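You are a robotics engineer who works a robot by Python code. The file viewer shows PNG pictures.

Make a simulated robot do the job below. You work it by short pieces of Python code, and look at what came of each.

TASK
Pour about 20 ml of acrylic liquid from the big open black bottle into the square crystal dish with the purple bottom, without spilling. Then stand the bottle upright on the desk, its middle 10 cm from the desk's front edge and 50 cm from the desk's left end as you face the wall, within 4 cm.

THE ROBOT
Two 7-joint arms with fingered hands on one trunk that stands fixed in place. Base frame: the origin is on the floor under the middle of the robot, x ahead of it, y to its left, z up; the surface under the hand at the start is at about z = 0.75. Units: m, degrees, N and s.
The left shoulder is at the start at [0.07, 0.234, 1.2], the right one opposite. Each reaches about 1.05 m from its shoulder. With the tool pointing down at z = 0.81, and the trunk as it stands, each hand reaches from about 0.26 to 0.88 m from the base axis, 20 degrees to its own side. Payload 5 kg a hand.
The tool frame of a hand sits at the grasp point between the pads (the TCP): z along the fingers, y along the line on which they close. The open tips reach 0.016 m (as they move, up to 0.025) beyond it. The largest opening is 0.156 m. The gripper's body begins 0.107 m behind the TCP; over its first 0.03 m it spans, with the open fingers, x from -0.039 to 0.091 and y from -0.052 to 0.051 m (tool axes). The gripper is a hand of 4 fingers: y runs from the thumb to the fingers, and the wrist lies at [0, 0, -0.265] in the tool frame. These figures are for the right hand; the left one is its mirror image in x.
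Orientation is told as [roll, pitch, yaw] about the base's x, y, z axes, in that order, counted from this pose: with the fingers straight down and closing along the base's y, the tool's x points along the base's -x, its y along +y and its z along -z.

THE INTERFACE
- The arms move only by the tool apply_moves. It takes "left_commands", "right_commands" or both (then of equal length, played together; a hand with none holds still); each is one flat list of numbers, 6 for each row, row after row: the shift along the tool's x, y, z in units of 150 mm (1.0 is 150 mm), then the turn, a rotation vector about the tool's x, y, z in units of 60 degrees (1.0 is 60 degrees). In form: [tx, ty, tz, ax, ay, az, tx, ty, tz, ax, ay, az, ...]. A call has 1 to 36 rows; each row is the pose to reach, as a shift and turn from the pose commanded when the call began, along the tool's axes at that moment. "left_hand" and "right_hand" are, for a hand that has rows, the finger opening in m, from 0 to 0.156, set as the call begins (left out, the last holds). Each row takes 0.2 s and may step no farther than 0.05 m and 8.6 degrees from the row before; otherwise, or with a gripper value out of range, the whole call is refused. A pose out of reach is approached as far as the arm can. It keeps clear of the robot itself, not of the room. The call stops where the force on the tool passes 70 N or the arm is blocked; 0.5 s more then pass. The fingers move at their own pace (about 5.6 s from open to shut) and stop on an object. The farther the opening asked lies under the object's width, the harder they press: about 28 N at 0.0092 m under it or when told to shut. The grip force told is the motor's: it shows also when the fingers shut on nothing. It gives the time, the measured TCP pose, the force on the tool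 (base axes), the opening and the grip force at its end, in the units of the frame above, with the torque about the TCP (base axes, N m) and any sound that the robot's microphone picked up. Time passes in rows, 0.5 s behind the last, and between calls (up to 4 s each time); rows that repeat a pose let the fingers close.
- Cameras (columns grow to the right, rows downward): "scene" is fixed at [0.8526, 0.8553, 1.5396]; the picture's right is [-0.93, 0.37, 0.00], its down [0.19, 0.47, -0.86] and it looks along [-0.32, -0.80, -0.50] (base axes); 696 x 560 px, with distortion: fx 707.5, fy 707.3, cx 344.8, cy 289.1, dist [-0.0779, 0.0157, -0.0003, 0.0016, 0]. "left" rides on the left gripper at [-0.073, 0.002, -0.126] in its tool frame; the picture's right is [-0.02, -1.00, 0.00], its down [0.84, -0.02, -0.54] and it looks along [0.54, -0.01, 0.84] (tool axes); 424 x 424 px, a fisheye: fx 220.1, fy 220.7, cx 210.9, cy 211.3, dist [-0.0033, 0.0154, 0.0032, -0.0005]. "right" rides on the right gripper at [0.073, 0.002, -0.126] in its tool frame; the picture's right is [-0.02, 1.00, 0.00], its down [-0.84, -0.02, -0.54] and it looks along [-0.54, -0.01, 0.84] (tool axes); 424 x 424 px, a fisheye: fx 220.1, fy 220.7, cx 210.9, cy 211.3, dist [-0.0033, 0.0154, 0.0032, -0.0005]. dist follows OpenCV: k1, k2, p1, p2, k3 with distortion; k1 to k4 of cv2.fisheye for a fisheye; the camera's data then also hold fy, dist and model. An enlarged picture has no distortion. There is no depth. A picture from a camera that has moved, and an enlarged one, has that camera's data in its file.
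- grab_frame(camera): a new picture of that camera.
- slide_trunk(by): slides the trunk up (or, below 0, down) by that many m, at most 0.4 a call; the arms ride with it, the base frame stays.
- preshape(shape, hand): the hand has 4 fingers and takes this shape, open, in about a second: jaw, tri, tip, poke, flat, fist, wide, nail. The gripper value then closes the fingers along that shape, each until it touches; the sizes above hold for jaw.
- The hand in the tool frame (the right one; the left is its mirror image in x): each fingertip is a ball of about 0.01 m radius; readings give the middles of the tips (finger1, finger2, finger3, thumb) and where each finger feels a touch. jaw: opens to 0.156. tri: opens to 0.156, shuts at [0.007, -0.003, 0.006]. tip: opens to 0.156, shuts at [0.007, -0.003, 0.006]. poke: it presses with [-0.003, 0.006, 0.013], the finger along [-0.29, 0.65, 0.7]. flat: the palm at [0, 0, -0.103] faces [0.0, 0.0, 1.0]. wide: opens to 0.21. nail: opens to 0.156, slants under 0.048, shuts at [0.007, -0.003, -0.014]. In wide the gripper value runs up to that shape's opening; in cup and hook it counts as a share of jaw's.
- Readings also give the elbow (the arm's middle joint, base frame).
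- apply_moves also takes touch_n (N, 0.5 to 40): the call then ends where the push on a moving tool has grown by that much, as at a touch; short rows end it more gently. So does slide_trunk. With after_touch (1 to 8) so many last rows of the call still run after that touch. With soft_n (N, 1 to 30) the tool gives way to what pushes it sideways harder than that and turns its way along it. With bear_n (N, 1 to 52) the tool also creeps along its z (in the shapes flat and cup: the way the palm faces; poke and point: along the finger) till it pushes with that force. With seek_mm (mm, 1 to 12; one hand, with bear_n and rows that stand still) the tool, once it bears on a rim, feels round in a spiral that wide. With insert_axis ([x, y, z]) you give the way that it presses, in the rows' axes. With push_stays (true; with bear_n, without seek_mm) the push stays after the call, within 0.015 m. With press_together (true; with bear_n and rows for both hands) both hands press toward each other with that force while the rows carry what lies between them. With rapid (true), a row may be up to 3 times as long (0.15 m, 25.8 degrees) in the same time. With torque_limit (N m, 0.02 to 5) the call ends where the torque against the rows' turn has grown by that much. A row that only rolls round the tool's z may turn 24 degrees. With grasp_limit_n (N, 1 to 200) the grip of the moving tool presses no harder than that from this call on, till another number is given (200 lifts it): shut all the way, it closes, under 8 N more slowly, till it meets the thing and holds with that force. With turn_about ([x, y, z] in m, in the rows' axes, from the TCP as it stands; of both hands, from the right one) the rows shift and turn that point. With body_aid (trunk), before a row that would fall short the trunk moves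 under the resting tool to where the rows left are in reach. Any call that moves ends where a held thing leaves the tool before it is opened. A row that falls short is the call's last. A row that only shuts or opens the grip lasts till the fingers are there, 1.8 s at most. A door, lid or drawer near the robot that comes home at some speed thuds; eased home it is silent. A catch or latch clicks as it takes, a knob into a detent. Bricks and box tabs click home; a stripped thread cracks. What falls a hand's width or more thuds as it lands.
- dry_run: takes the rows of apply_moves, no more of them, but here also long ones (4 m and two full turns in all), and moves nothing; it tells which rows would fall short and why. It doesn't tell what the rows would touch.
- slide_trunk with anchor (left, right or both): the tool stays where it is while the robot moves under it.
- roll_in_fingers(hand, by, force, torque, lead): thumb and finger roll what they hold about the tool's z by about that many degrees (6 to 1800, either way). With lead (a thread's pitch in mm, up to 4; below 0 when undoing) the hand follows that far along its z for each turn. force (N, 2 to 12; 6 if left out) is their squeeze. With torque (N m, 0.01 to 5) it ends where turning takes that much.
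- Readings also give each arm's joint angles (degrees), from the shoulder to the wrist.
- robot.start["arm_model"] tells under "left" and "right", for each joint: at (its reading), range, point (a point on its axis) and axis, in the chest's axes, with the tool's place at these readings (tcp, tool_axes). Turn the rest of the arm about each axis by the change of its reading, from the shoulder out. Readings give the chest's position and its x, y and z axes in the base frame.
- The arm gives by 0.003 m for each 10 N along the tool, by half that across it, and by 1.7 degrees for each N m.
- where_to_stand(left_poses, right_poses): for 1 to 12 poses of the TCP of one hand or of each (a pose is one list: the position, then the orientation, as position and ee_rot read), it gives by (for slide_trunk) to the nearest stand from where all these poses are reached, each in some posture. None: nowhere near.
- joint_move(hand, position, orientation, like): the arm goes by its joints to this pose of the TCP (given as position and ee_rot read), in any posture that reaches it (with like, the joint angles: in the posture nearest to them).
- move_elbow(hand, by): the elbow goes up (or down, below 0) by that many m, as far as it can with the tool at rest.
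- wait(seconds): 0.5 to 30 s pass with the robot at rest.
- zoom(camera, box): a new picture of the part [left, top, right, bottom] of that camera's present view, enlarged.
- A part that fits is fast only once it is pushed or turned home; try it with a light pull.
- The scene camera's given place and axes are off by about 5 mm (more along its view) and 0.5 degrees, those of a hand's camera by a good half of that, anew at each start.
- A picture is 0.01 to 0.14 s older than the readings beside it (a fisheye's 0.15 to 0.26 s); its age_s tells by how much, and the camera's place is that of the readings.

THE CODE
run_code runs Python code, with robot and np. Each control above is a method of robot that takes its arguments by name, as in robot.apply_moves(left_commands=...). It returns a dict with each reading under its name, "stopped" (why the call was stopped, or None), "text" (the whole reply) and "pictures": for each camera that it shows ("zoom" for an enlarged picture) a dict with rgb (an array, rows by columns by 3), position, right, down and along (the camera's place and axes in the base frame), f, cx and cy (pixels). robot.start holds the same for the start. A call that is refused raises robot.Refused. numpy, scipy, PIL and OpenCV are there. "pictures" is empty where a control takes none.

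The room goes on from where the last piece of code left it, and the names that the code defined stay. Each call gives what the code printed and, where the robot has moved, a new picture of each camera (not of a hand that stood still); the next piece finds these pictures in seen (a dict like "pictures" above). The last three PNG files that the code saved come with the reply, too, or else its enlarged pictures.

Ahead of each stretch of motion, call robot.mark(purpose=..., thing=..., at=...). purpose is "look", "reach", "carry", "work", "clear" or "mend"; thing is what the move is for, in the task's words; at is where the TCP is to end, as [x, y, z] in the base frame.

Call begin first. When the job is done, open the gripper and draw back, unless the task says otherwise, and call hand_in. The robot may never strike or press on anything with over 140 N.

Request:
begin()

```text
The code runs in /workdir/runs/start0.
clock: 0.0
left_position: [0.4945, 0.2069, 1.0385]
left_ee_rot: [0.1, 0.0, 0.1]
left_force: [0.1, 0.3, 1.4]
left_ft_torque: [-0.01, 0.02, -0.02]
left_opening: 0.1561
left_grasp_force: 0.1
left_shape: jaw
left_fingertips: [[-0.0222, 0.0885, 0.0066], [0.0224, 0.0879, 0.0067], [0.0226, -0.0879, 0.006], [-0.0217, -0.0882, 0.0052]]
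left_joint angles: [83.7, 64.2, -69.2, 113.0, -86.5, 105.0, -41.2]
left_elbow: [0.2503, 0.5366, 1.1959]
right_position: [0.4707, -0.2529, 1.0514]
right_ee_rot: [0.0, -0.1, 0.0]
right_force: [0.8, -0.3, 0.8]
right_ft_torque: [0.0, -0.01, -0.03]
right_opening: 0.1558
right_grasp_force: 0.0
right_shape: jaw
right_fingertips: [[0.0215, 0.0867, 0.0063], [-0.0225, 0.087, 0.0061], [-0.0221, -0.087, 0.0062], [0.0219, -0.0877, 0.0056]]
right_joint angles: [-10.9, 128.0, 14.7, 118.2, -55.9, 74.1, 122.0]
right_elbow: [0.1417, -0.5027, 1.4153]
trunk travel left (down, up): [-0.586, 0.354]
chest position: [-0.0003, -0.0014, 1.2001]
chest axes: [[1.0, 0.0, -0.0001], [0.0, 1.0, 0.0], [0.0001, 0.0, 1.0]]
at 0 s; pictures: scene, right, left
```

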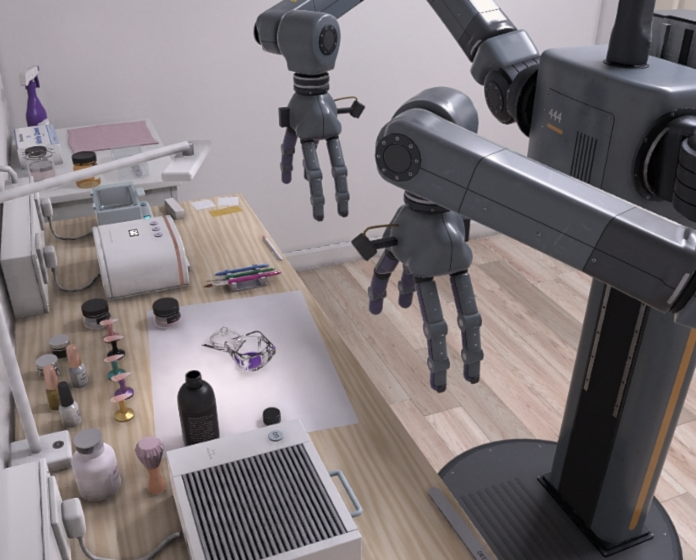

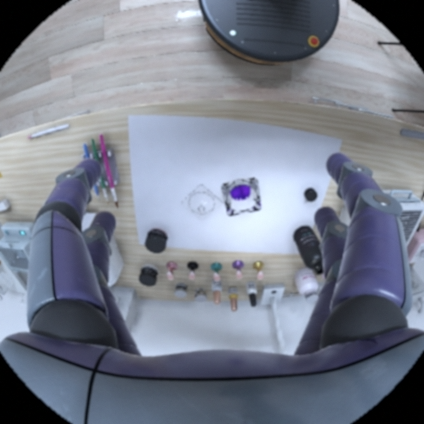

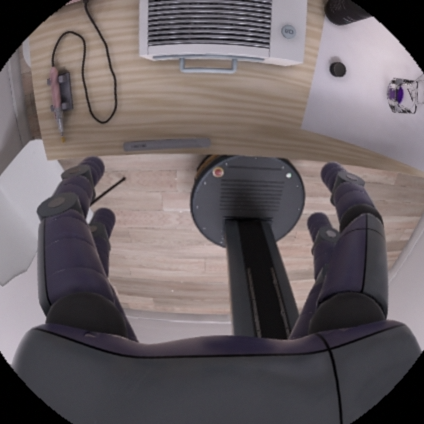

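```python
from PIL import Image
import cv2, json
S=robot.start
print(S.keys())
for k,p in S['pictures'].items():
    print(k,{a:(b if a!='rgb' else b.shape) for a,b in p.items()})
print(S['arm_model'])
def save(p,name,scale=1):
    im=Image.fromarray(np.asarray(p['rgb']).astype(np.uint8))
    if scale!=1: im=im.resize((int(im.width*scale),int(im.height*scale)),Image.LANCZOS)
    im.save(name)
z1=robot.zoom(camera='scene',box=[150,290,330,470])
print(z1['text'])
Z1=z1['pictures']['zoom']
print({a:(b if a!='rgb' else b.shape) for a,b in Z1.items()})
save(Z1,'z1.png')
save(S['pictures']['right'],'r0.png',2.5)
save(S['pictures']['left'],'l0.png',2.5)
```

```text
dict_keys(['stopped', 'text', 'clock', 'left_position', 'left_ee_rot', 'left_force', 'left_ft_torque', 'left_opening', 'left_grasp_force', 'left_shape', 'left_fingertips', 'left_joint angles', 'left_elbow', 'right_position', 'right_ee_rot', 'right_force', 'right_ft_torque', 'right_opening', 'right_grasp_force', 'right_shape', 'right_fingertips', 'right_joint angles', 'right_elbow', 'trunk travel left (down, up)', 'chest position', 'chest axes', 'pictures', 'arm_model'])
scene {'position': array([0.8526, 0.8553, 1.5396]), 'right': array([-0.929 ,  0.3702,  0.    ]), 'down': array([ 0.1865,  0.468 , -0.8638]), 'along': array([-0.3198, -0.8025, -0.5038]), 'f': 707.5, 'cx': 344.8, 'cy': 289.1, 'fy': 707.3, 'dist': array([-0.0779,  0.0157, -0.0003,  0.0016,  0.    ]), 'model': 'radial', 'age_s': 0.047, 'rgb': (560, 696, 3)}
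right {'position': array([ 0.3981, -0.2532,  1.1765]), 'right': array([2.570e-02, 9.997e-01, 2.000e-04]), 'down': array([ 0.8385, -0.0217,  0.5445]), 'along': array([ 0.5444, -0.0139, -0.8387]), 'f': 220.1, 'cx': 210.9, 'cy': 211.3, 'fy': 220.7, 'dist': array([-0.0033,  0.0154,  0.0032, -0.0005]), 'model': 'fisheye', 'age_s': 0.203, 'rgb': (424, 424, 3)}
left {'position': array([0.567 , 0.2093, 1.1639]), 'right': array([ 0.0258, -0.9997,  0.0014]), 'down': array([-0.838 , -0.021 ,  0.5454]), 'along': array([-0.5452, -0.0152, -0.8381]), 'f': 220.1, 'cx': 210.9, 'cy': 211.3, 'fy': 220.7, 'dist': array([-0.0033,  0.0154,  0.0032, -0.0005]), 'model': 'fisheye', 'age_s': 0.182, 'rgb': (424, 424, 3)}
{'left': {'at': [83.69, 64.21, -69.18, 113.01, -86.55, 104.98, -41.15], 'range': [[-66.0, 170.0], [-23.0, 147.0], [-147.0, 147.0], [2.0, 144.0], [-164.0, 164.0], [-115.0, 115.0], [-172.0, 172.0]], 'point': [[0.0698, 0.157, 0.0001], [0.0698, 0.2336, 0.0001], [0.1154, 0.3285, -0.0049], [0.2506, 0.5366, -0.0081], [0.361, 0.4604, 0.0288], [0.493, 0.2069, 0.1031], [0.493, 0.2069, 0.0481]], 'axis': [[0.0, -1.0, 0.0], [0.1098, 0.0, 0.994], [-0.4325, -0.9004, 0.0478], [0.2154, -0.1546, -0.9642], [-0.6368, 0.7263, -0.2588], [0.752, 0.6592, -0.0002], [0.0, 0.0003, 1.0]], 'slides': [False, False, False, False, False, False, False], 'tcp': [0.493, 0.2069, -0.1615], 'tool_axes': [[-1.0, -0.0015, 0.0], [-0.0015, 1.0, -0.0003], [0.0, -0.0003, -1.0]]}, 'right': {'at': [-10.89, 127.98, 14.68, 118.16, -55.91, 74.12, 122.0], 'range': [[-66.0, 170.0], [-23.0, 147.0], [-147.0, 147.0], [2.0, 144.0], [-164.0, 164.0], [-115.0, 115.0], [-172.0, 172.0]], 'point': [[0.0698, -0.157, 0.0001], [0.0698, -0.2336, 0.0001], [0.0821, -0.3167, 0.0638], [0.1431, -0.5054, 0.2129], [0.2721, -0.4569, 0.1937], [0.4706, -0.253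, 0.1151], [0.4706, -0.253, 0.0601]], 'axis': [[0.0, -1.0, 0.0], [-0.982, 0.0, 0.1887], [0.1162, -0.7882, 0.6044], [-0.1049, 0.5953, 0.7966], [0.8159, 0.5095, -0.2733], [-0.5297, 0.8482, -0.0001], [0.0003, 0.0001, -1.0]], 'slides': [False, False, False, False, False, False, False], 'tcp': [0.4707, -0.2529, -0.1495], 'tool_axes': [[-1.0, 0.0003, -0.0003], [0.0003, 1.0, 0.0001], [0.0003, 0.0001, -1.0]]}}
3.08 times; it has an f, cx and cy of its own
{'position': array([0.8526, 0.8553, 1.5396]), 'right': array([-0.929 ,  0.3702,  0.    ]), 'down': array([ 0.1865,  0.468 , -0.8638]), 'along': array([-0.3198, -0.8025, -0.5038]), 'f': 2181.0, 'cx': 674.7, 'cy': -3.0, 'age_s': 0.047, 'rgb': (562, 696, 3)}
at 0 s; pictures: z1.png, r0.png, l0.png
```

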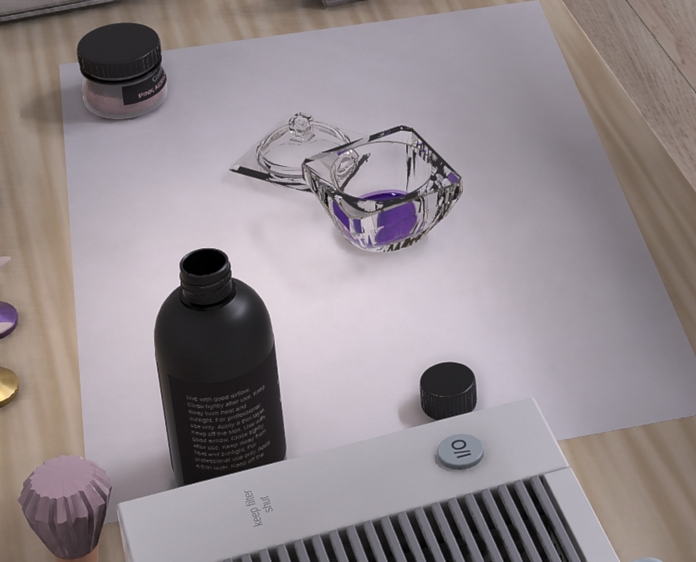

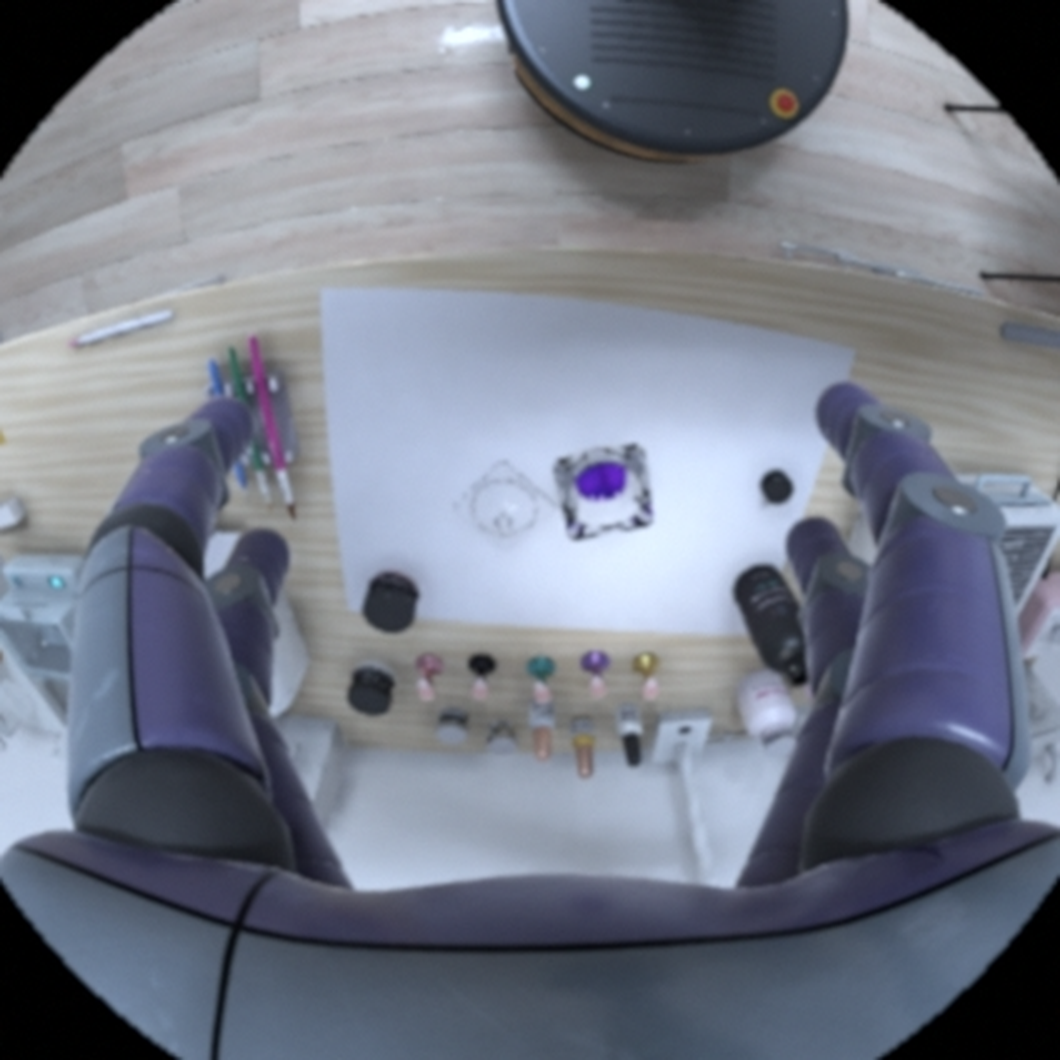

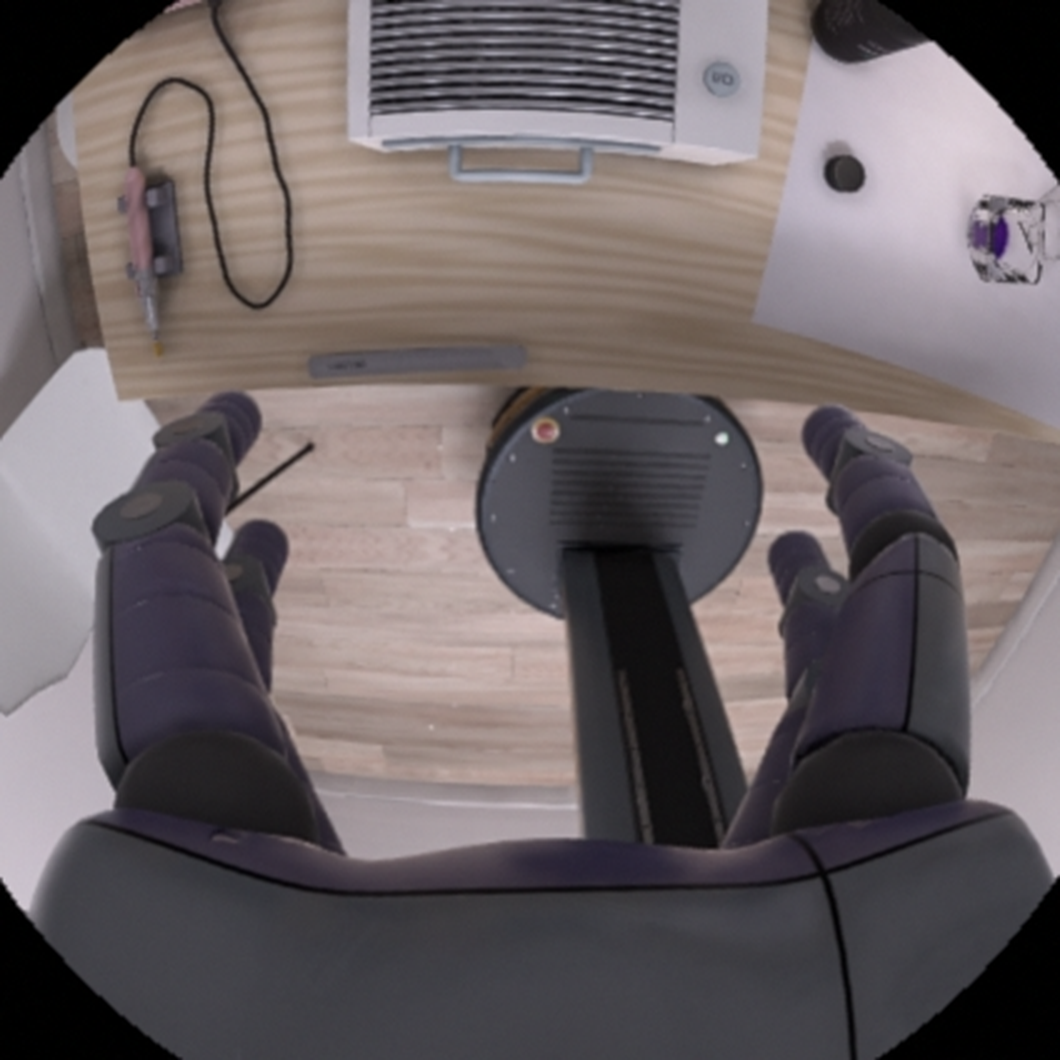

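```python
def ray(p,u,v):
    f=p['f']; fy=p.get('fy',f)
    K=np.array([[f,0,p['cx']],[0,fy,p['cy']],[0,0,1.]])
    pt=np.array([[[u,v]]],float)
    m=p.get('model')
    if m=='fisheye':
        # own inversion
        x=(u-p['cx'])/f; y=(v-p['cy'])/fy; td=np.hypot(x,y); k=p['dist']; t=td
        for _ in range(30):
            g=t*(1+k[0]*t**2+k[1]*t**4+k[2]*t**6+k[3]*t**8)-td
            dg=1+3*k[0]*t**2+5*k[1]*t**4+7*k[2]*t**6+9*k[3]*t**8
            t-=g/dg
        s=np.sin(t)/max(td,1e-9); d=np.array([x*s,y*s,np.cos(t)])
    elif m=='radial':
        x,y=cv2.undistortPoints(pt,K,np.array(p['dist']))[0,0]; d=np.array([x,y,1])
    else:
        d=np.array([(u-p['cx'])/f,(v-p['cy'])/fy,1])
    w=d[0]*np.array(p['right'])+d[1]*np.array(p['down'])+d[2]*np.array(p['along'])
    return np.array(p['position'],float),w/np.linalg.norm(w)
def onz(p,u,v,z):
    o,d=ray(p,u,v); return o+d*(z-o[2])/d[2]
def proj(p,P):
    P=np.atleast_2d(P)-np.array(p['position'])
    c=np.stack([P@np.array(p['right']),P@np.array(p['down']),P@np.array(p['along'])],1)
    f=p['f']; fy=p.get('fy',f); m=p.get('model')
    if m=='fisheye':
        r=np.hypot(c[:,0],c[:,1]); t=np.arctan2(r,c[:,2]); k=p['dist']
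        td=t*(1+k[0]*t**2+k[1]*t**4+k[2]*t**6+k[3]*t**8)
        x=td*c[:,0]/r; y=td*c[:,1]/r
    else:
        x=c[:,0]/c[:,2]; y=c[:,1]/c[:,2]
        if m=='radial':
            k1,k2,p1,p2,k3=p['dist']; r2=x*x+y*y; s=1+k1*r2+k2*r2**2+k3*r2**3
            x,y=x*s+2*p1*x*y+p2*(r2+2*x*x), y*s+p1*(r2+2*y*y)+2*p2*x*y
    return np.stack([x*f+p['cx'],y*fy+p['cy']],1)
def tri(*rs):
    A=np.zeros((3,3));b=np.zeros(3)
    for o,d in rs:
        M=np.eye(3)-np.outer(d,d);A+=M;b+=M@o
    P=np.linalg.solve(A,b)
    return P,[float(np.linalg.norm(np.cross(P-o,d))) for o,d in rs]
np.set_printoptions(precision=4,suppress=True)
def zoom(cam,box,name=None,scale=1):
    p=robot.zoom(camera=cam,box=box)['pictures']['zoom']
    if name: save(p,name,scale)
    return p
ZRd=zoom('right',[205,160,280,235],'zrd.png',2)
ZRb=zoom('right',[270,205,350,285],'zrb.png',2)
ZSd=zoom('scene',[200,310,290,385],'zsd.png',1.5)
for p in (ZRd,ZRb,ZSd): print({a:(b if a!='rgb' else b.shape) for a,b in p.items()})
```

```text
{'position': array([ 0.3981, -0.2532,  1.1765]), 'right': array([0.0257, 0.9997, 0.0002]), 'down': array([ 0.8385, -0.0217,  0.5445]), 'along': array([ 0.5444, -0.0139, -0.8387]), 'f': 1183.1, 'cx': 32.2, 'cy': 291.1, 'age_s': 0.203, 'rgb': (424, 424, 3)}
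{'position': array([ 0.3981, -0.2532,  1.1765]), 'right': array([0.0257, 0.9997, 0.0002]), 'down': array([ 0.8385, -0.0217,  0.5445]), 'along': array([ 0.5444, -0.0139, -0.8387]), 'f': 866.2, 'cx': -238.5, 'cy': 51.3, 'age_s': 0.203, 'rgb': (424, 424, 3)}
{'position': array([0.8526, 0.8553, 1.5396]), 'right': array([-0.929 ,  0.3702,  0.    ]), 'down': array([ 0.1865,  0.468 , -0.8638]), 'along': array([-0.3198, -0.8025, -0.5038]), 'f': 5263.7, 'cx': 1093.5, 'cy': -156.1, 'age_s': 0.047, 'rgb': (562, 696, 3)}
at 0 s; pictures: zrd.png, zrb.png, zsd.png
```

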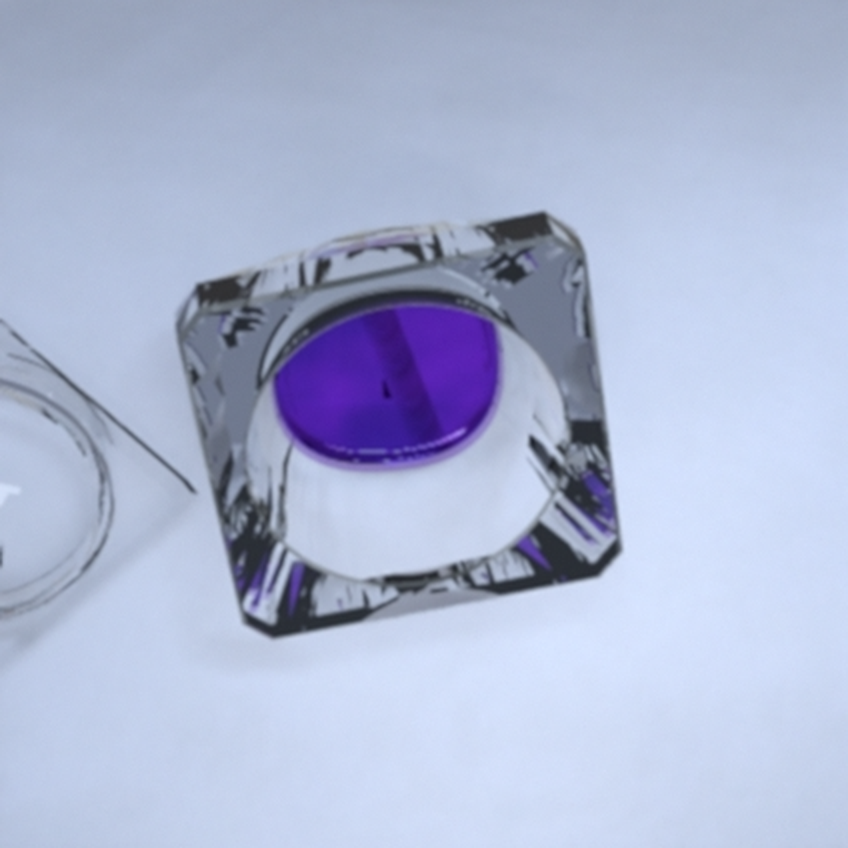

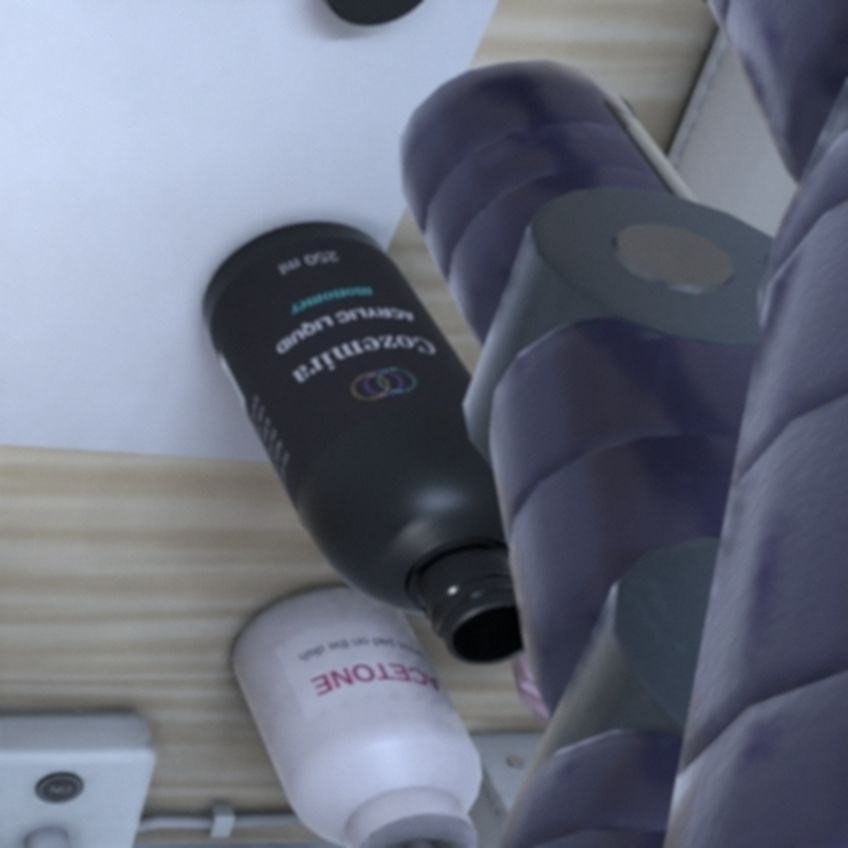

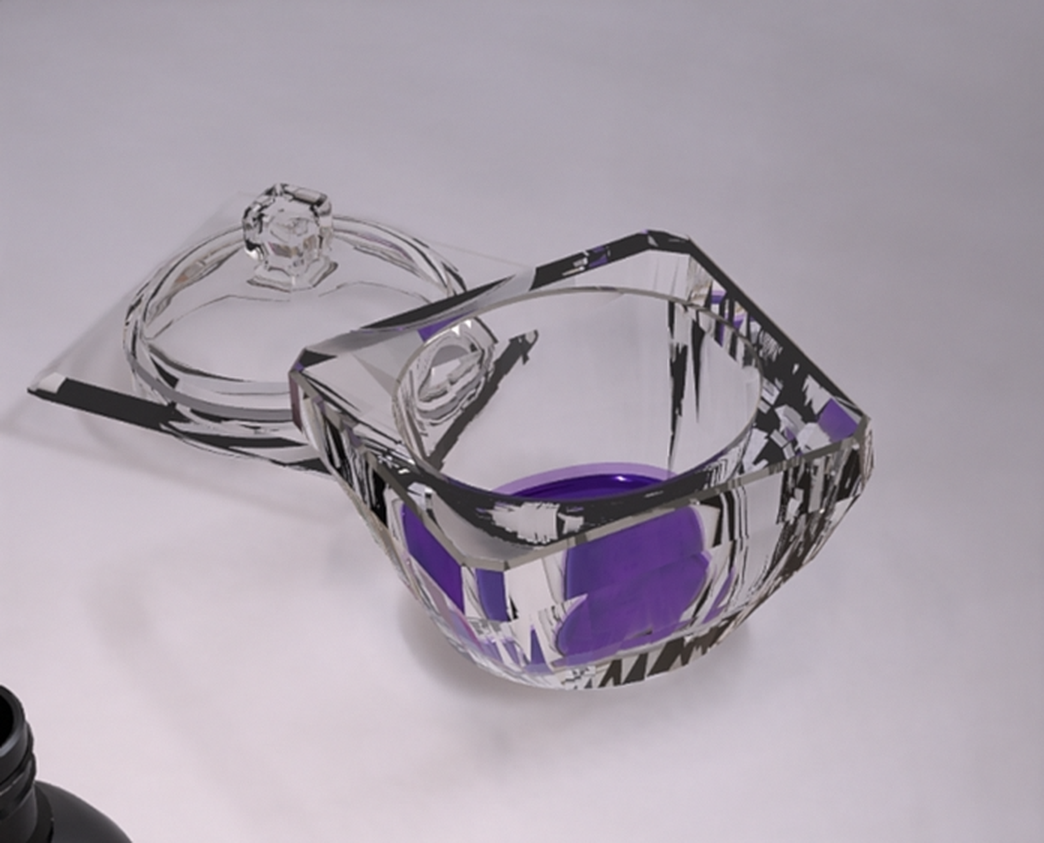

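```python
SC=S['pictures']['scene'];R0=S['pictures']['right'];L0=S['pictures']['left']
def rs(p,u,v,s): return ray(p,(u+.5)/s-.5,(v+.5)/s-.5)
for a,b in [((668,238),(187,312)),((862,425),(568,243)),((490,563),(610,560)),((300,362),(258,626)),((578,393),(407,443))]:
    print(tri(rs(ZSd,*a,1.5),rs(ZRd,*b,2)))
print('mouth',tri(rs(Z1,205,262,1),rs(ZRb,490,630,2)))
# paper corners
print('paper',tri(rs(Z1,541,2,1),rs(R0,322,290,2.5)))
print('paper',tri(rs(Z1,59,66,1),rs(R0,348,611,2.5)))
print('paper',tri(rs(SC,358,422,1),rs(R0,855,350,2.5),rs(L0,753,320,2.5)))
print('cap',tri(rs(Z1,448,380,1),rs(R0,778,489,2.5),rs(L0,848,174,2.5)))
ZSb=zoom('scene',[150,360,260,460],'zsb.png',1.5)
ZL1=zoom('left',[15,30,135,175],'zl1.png',2)
ZL2=zoom('left',[270,0,424,150],'zl2.png',2)
```

```text
(array([ 0.5908, -0.2377,  0.7971]), [0.0032698168152287994, 0.003269816815228564])
(array([ 0.5774, -0.1711,  0.7991]), [0.002511846909288542, 0.0025118469092885592])
(array([ 0.6434, -0.157 ,  0.7986]), [0.0023097095095556534, 0.002309709509555606])
(array([ 0.6579, -0.2236,  0.7978]), [0.002808936733418559, 0.002808936733418609])
(array([ 0.6176, -0.1971,  0.7985]), [0.0029679018076004624, 0.0029679018076005895])
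mouth (array([ 0.7477, -0.0241,  0.8894]), [0.0018467714350799429, 0.001846771435079987])
paper (array([ 0.4467, -0.4143,  0.7596]), [0.0015969369670628586, 0.001596936967062876])
paper (array([ 0.7746, -0.4568,  0.755 ]), [0.003632159645741434, 0.0036321596457415655])
paper (array([0.4972, 0.0283, 0.7553]), [0.003830640027591648, 0.0024907615771665335, 0.0037494274353780995])
cap (array([ 0.6278, -0.031 ,  0.768 ]), [0.00476625005921485, 0.001673270100490327, 0.004315847395877369])
at 0 s; pictures: zsb.png, zl1.png, zl2.png
```

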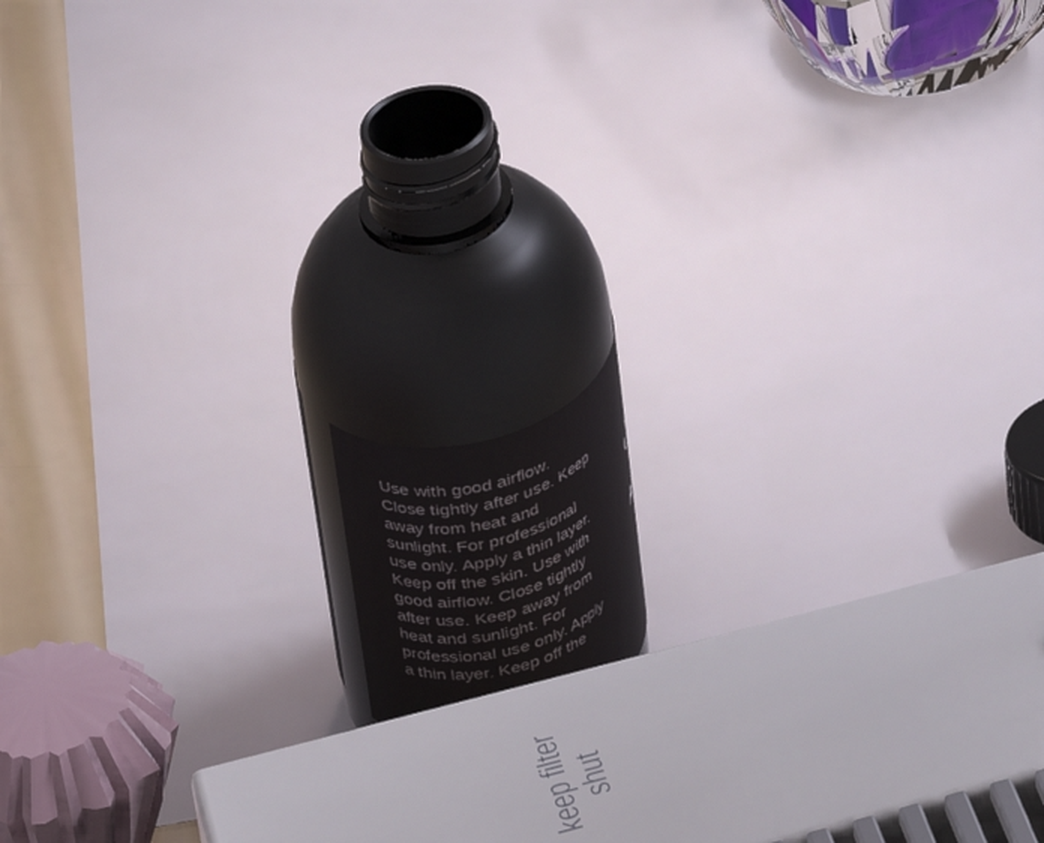

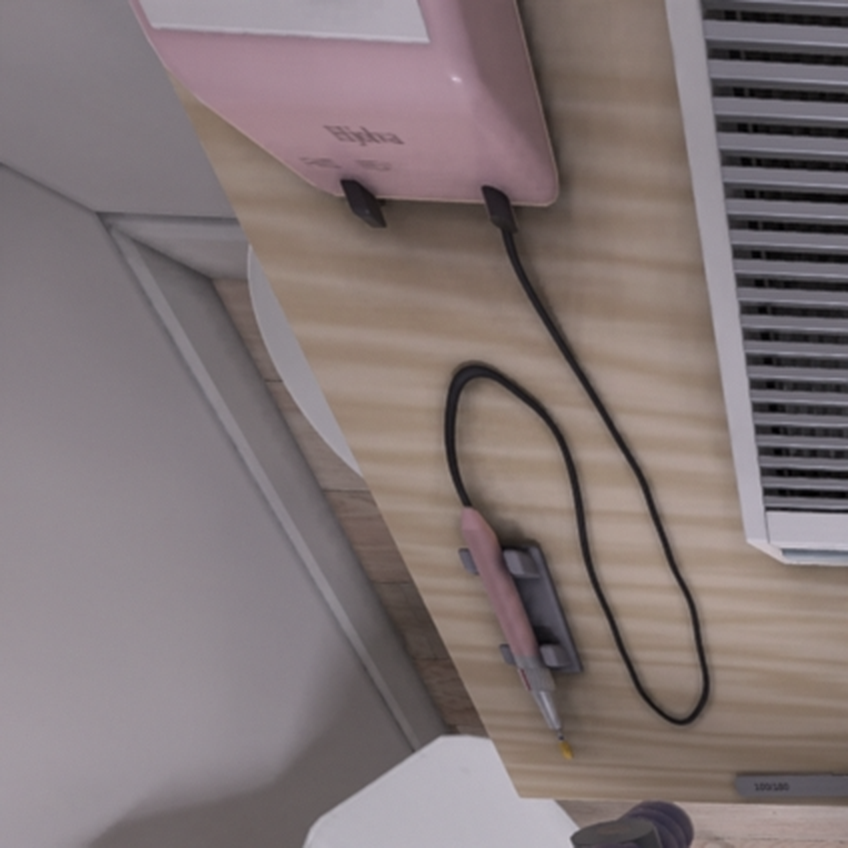

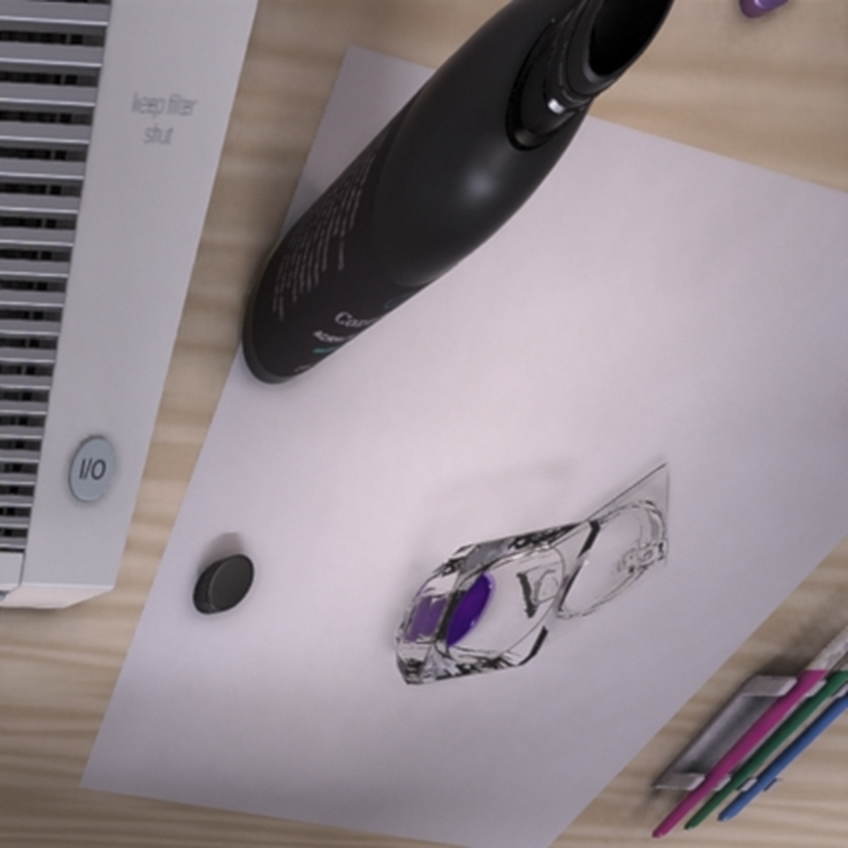

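```python
def topmap(p,z,xr=(0.3,1.05),yr=(-0.65,0.7),res=0.001,name=None,step=0.1):
    xs=np.arange(xr[1],xr[0],-res); ys=np.arange(yr[1],yr[0],-res)
    X,Y=np.meshgrid(xs,ys,indexing='ij')
    uv=proj(p,np.stack([X.ravel(),Y.ravel(),np.full(X.size,z)],1)).astype(np.float32)
    im=cv2.remap(np.asarray(p['rgb']).astype(np.uint8),uv[:,0].reshape(X.shape),uv[:,1].reshape(X.shape),cv2.INTER_CUBIC)
    im=np.ascontiguousarray(im)
    for x in np.arange(np.ceil(xr[0]/step)*step,xr[1],step):
        r=int(round((xr[1]-x)/res)); cv2.line(im,(0,r),(im.shape[1],r),(0,255,0),1); cv2.putText(im,'%.2f'%x,(2,r-2),0,0.45,(255,0,0),1)
    for y in np.arange(np.ceil(yr[0]/step)*step,yr[1],step):
        c=int(round((yr[1]-y)/res)); cv2.line(im,(c,0),(c,im.shape[0]),(0,255,0),1); cv2.putText(im,'%.2f'%y,(c+2,12),0,0.45,(255,0,0),1)
    if name: Image.fromarray(im).save(name)
    return im
topmap(SC,0.753,name='m_s.png');topmap(R0,0.753,name='m_r.png');topmap(L0,0.753,name='m_l.png')
for z in (0.75,0.756):
    print(z,[onz(ZL1,u/2,v/2,z) for u,v in [(520,796),(848,803),(362,475),(170,78)]])
```

```text
0.75 [array([0.4328, 0.5925, 0.75  ]), array([0.434 , 0.2773, 0.75  ]), array([0.6529, 0.5942, 0.75  ]), array([0.7953, 0.5935, 0.75  ])]
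0.756 [array([0.4348, 0.587 , 0.756 ]), array([0.4359, 0.2763, 0.756 ]), array([0.6517, 0.5886, 0.756 ]), array([0.792 , 0.5879, 0.756 ])]
at 0 s; pictures: m_s.png, m_r.png, m_l.png
```

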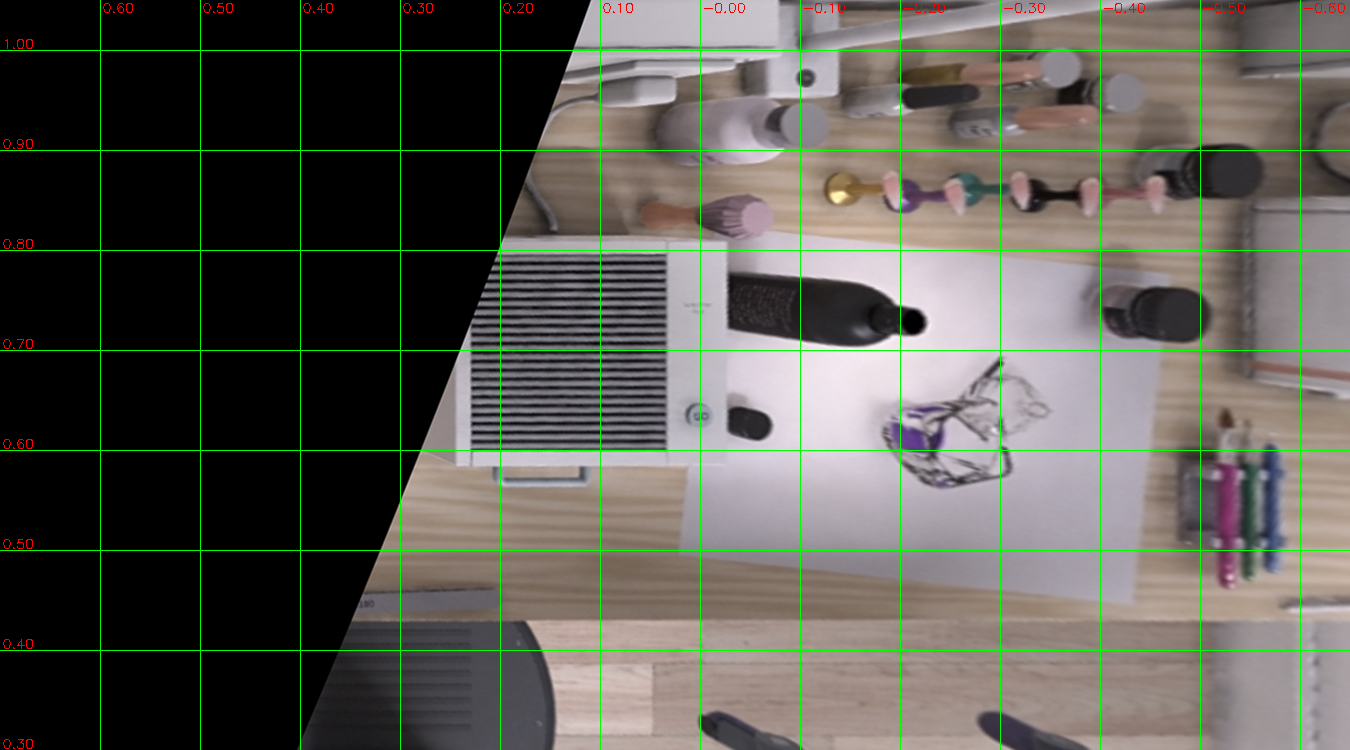

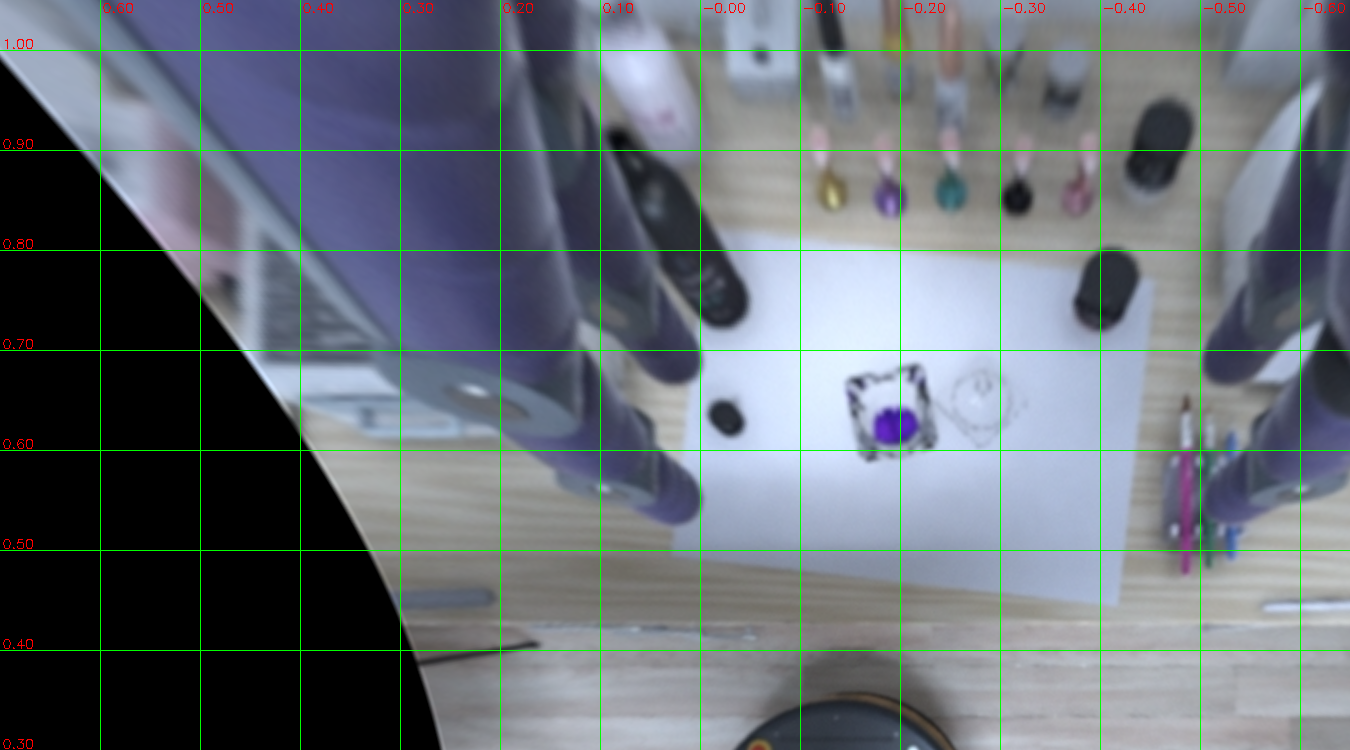

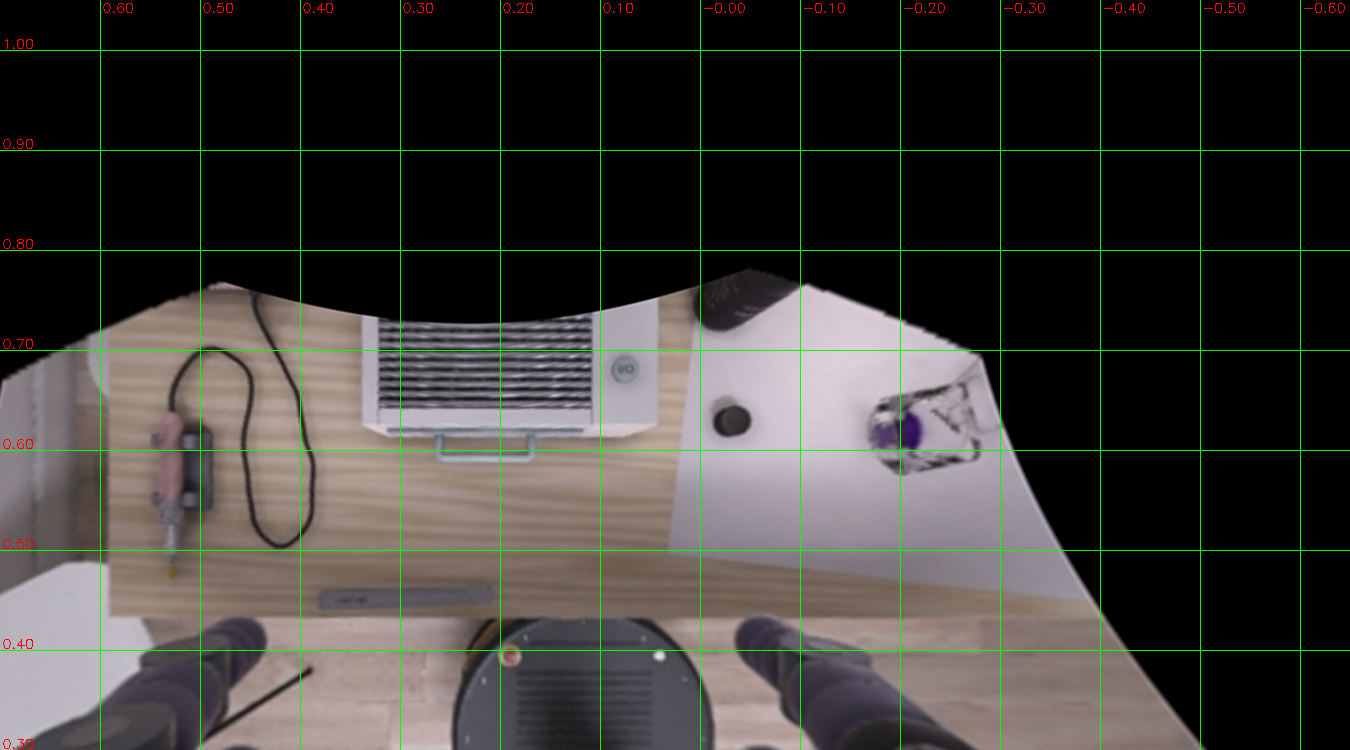

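```python
ZSl=zoom('scene',[0,110,240,300],'zsl.png',1.5)
ZSh=zoom('scene',[320,70,560,410],'zsh.png',1.5)
ZSc=zoom('scene',[130,390,380,560],'zsc.png',1.5)
```

```text
at 0 s; pictures: zsl.png, zsh.png, zsc.png
```

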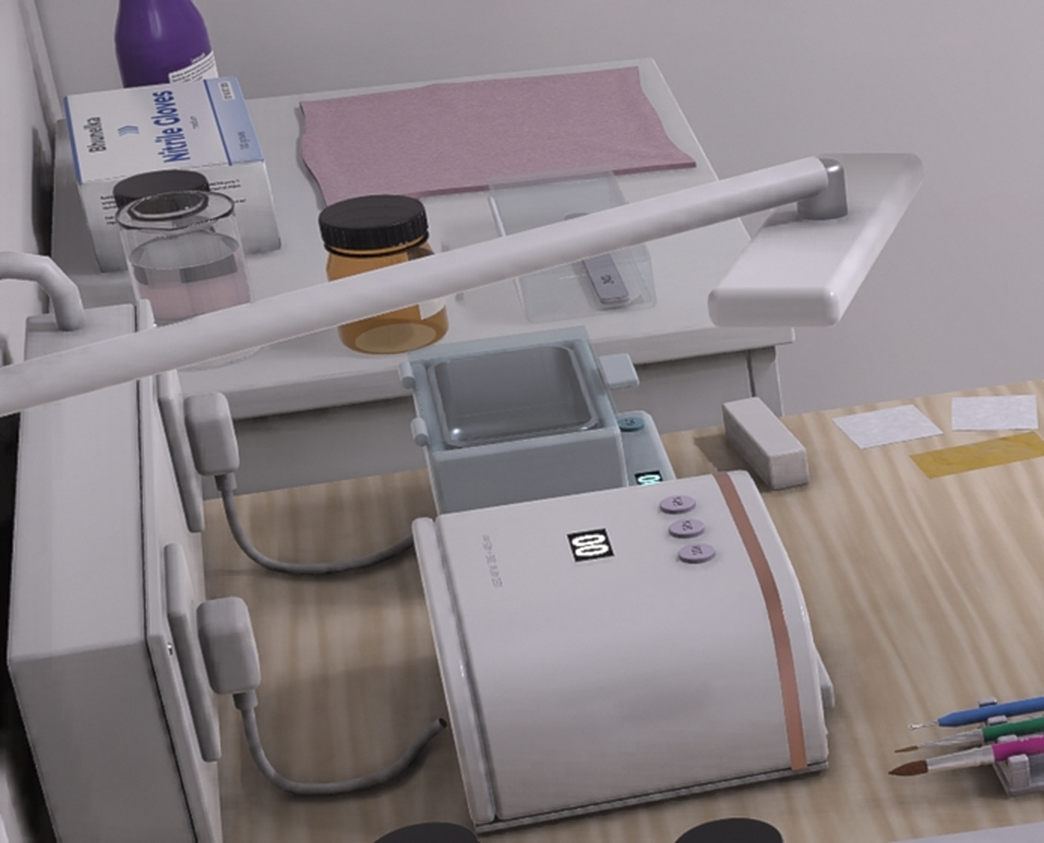

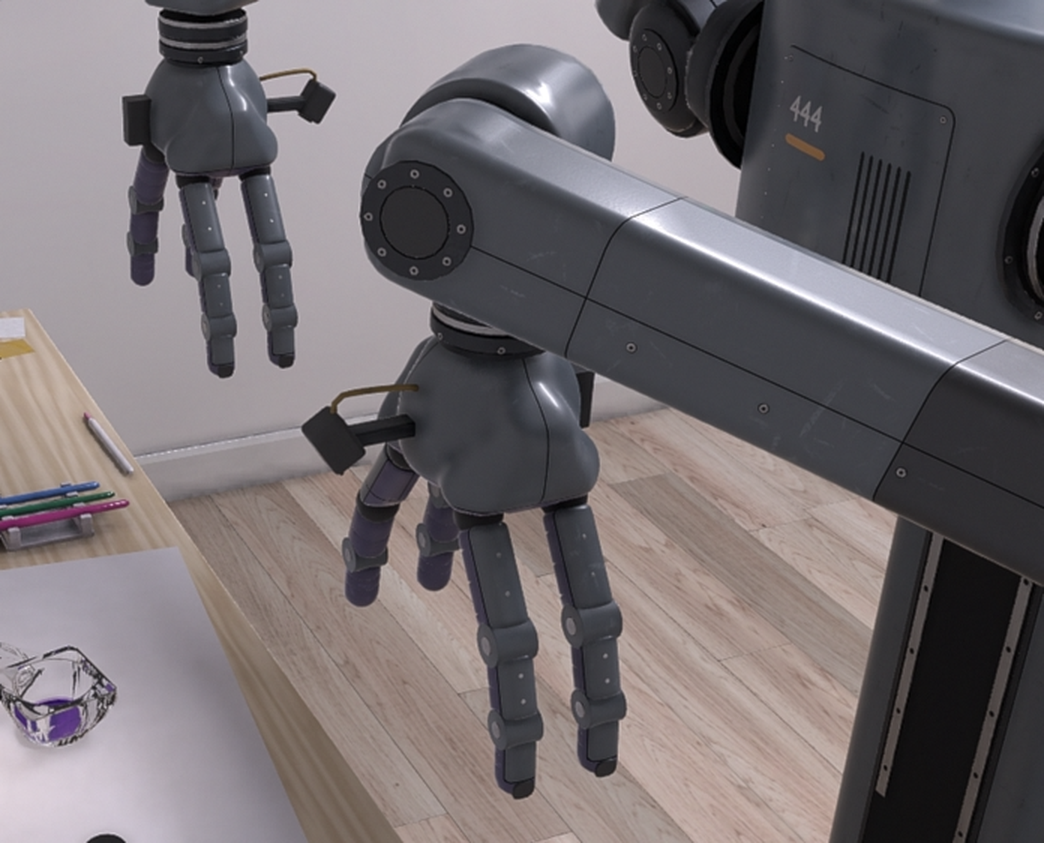

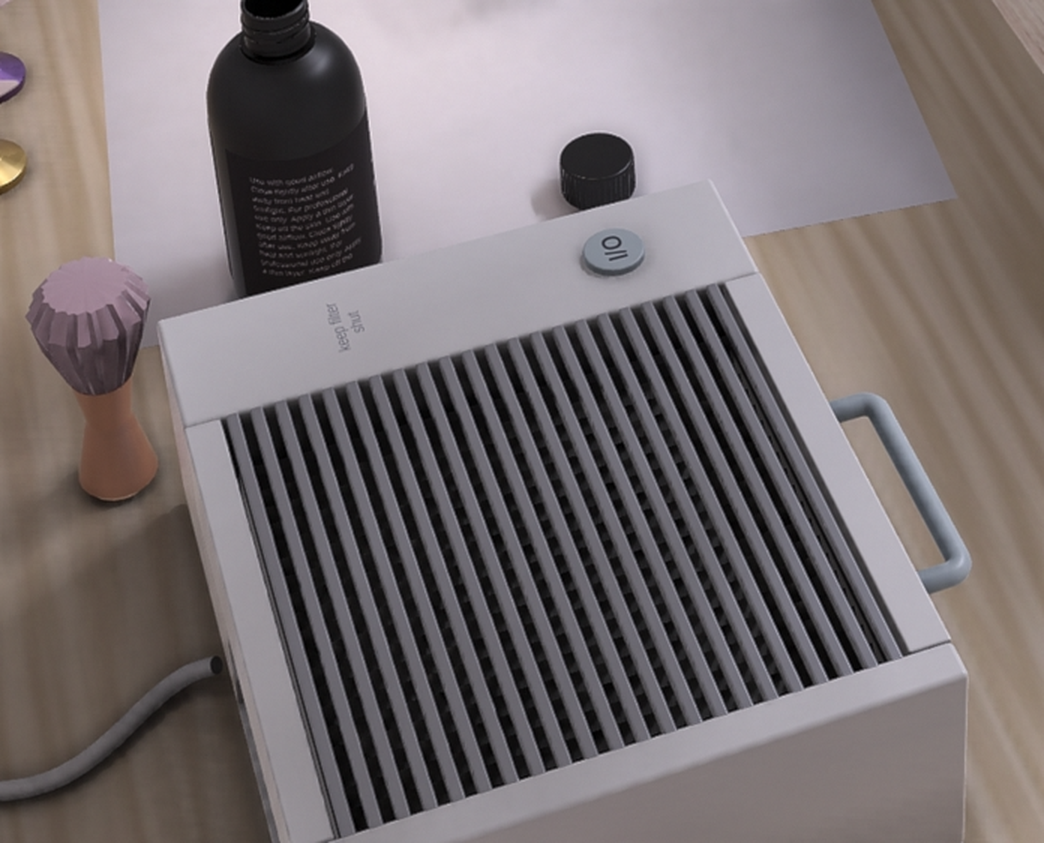

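```python
ZR1=zoom('right',[110,100,200,290],'zr1.png',2)
ZR2=zoom('right',[285,120,365,215],'zr2.png',2)
ZS2=zoom('scene',[70,255,320,345],'zs2.png',1.5)
print('coll corner',tri(rs(ZSc,712,180,1.5),rs(ZL2,112,588,2)))
print('button',tri(rs(ZSc,613,248,1.5),rs(ZL2,93,469,2)))
print('coll corner2',tri(rs(ZSc,966,676,1.5),rs(ZL1,748,543,2)))
```

```text
coll corner (array([0.6139, 0.0786, 0.8433]), [0.0020442501459879913, 0.002044250145988163])
button (array([0.6579, 0.1019, 0.8444]), [0.0025048916381922234, 0.002504891638192076])
coll corner2 (array([0.6131, 0.3105, 0.8364]), [0.0006322252598736222, 0.0006322252598735661])
at 0 s; pictures: zr1.png, zr2.png, zs2.png
```

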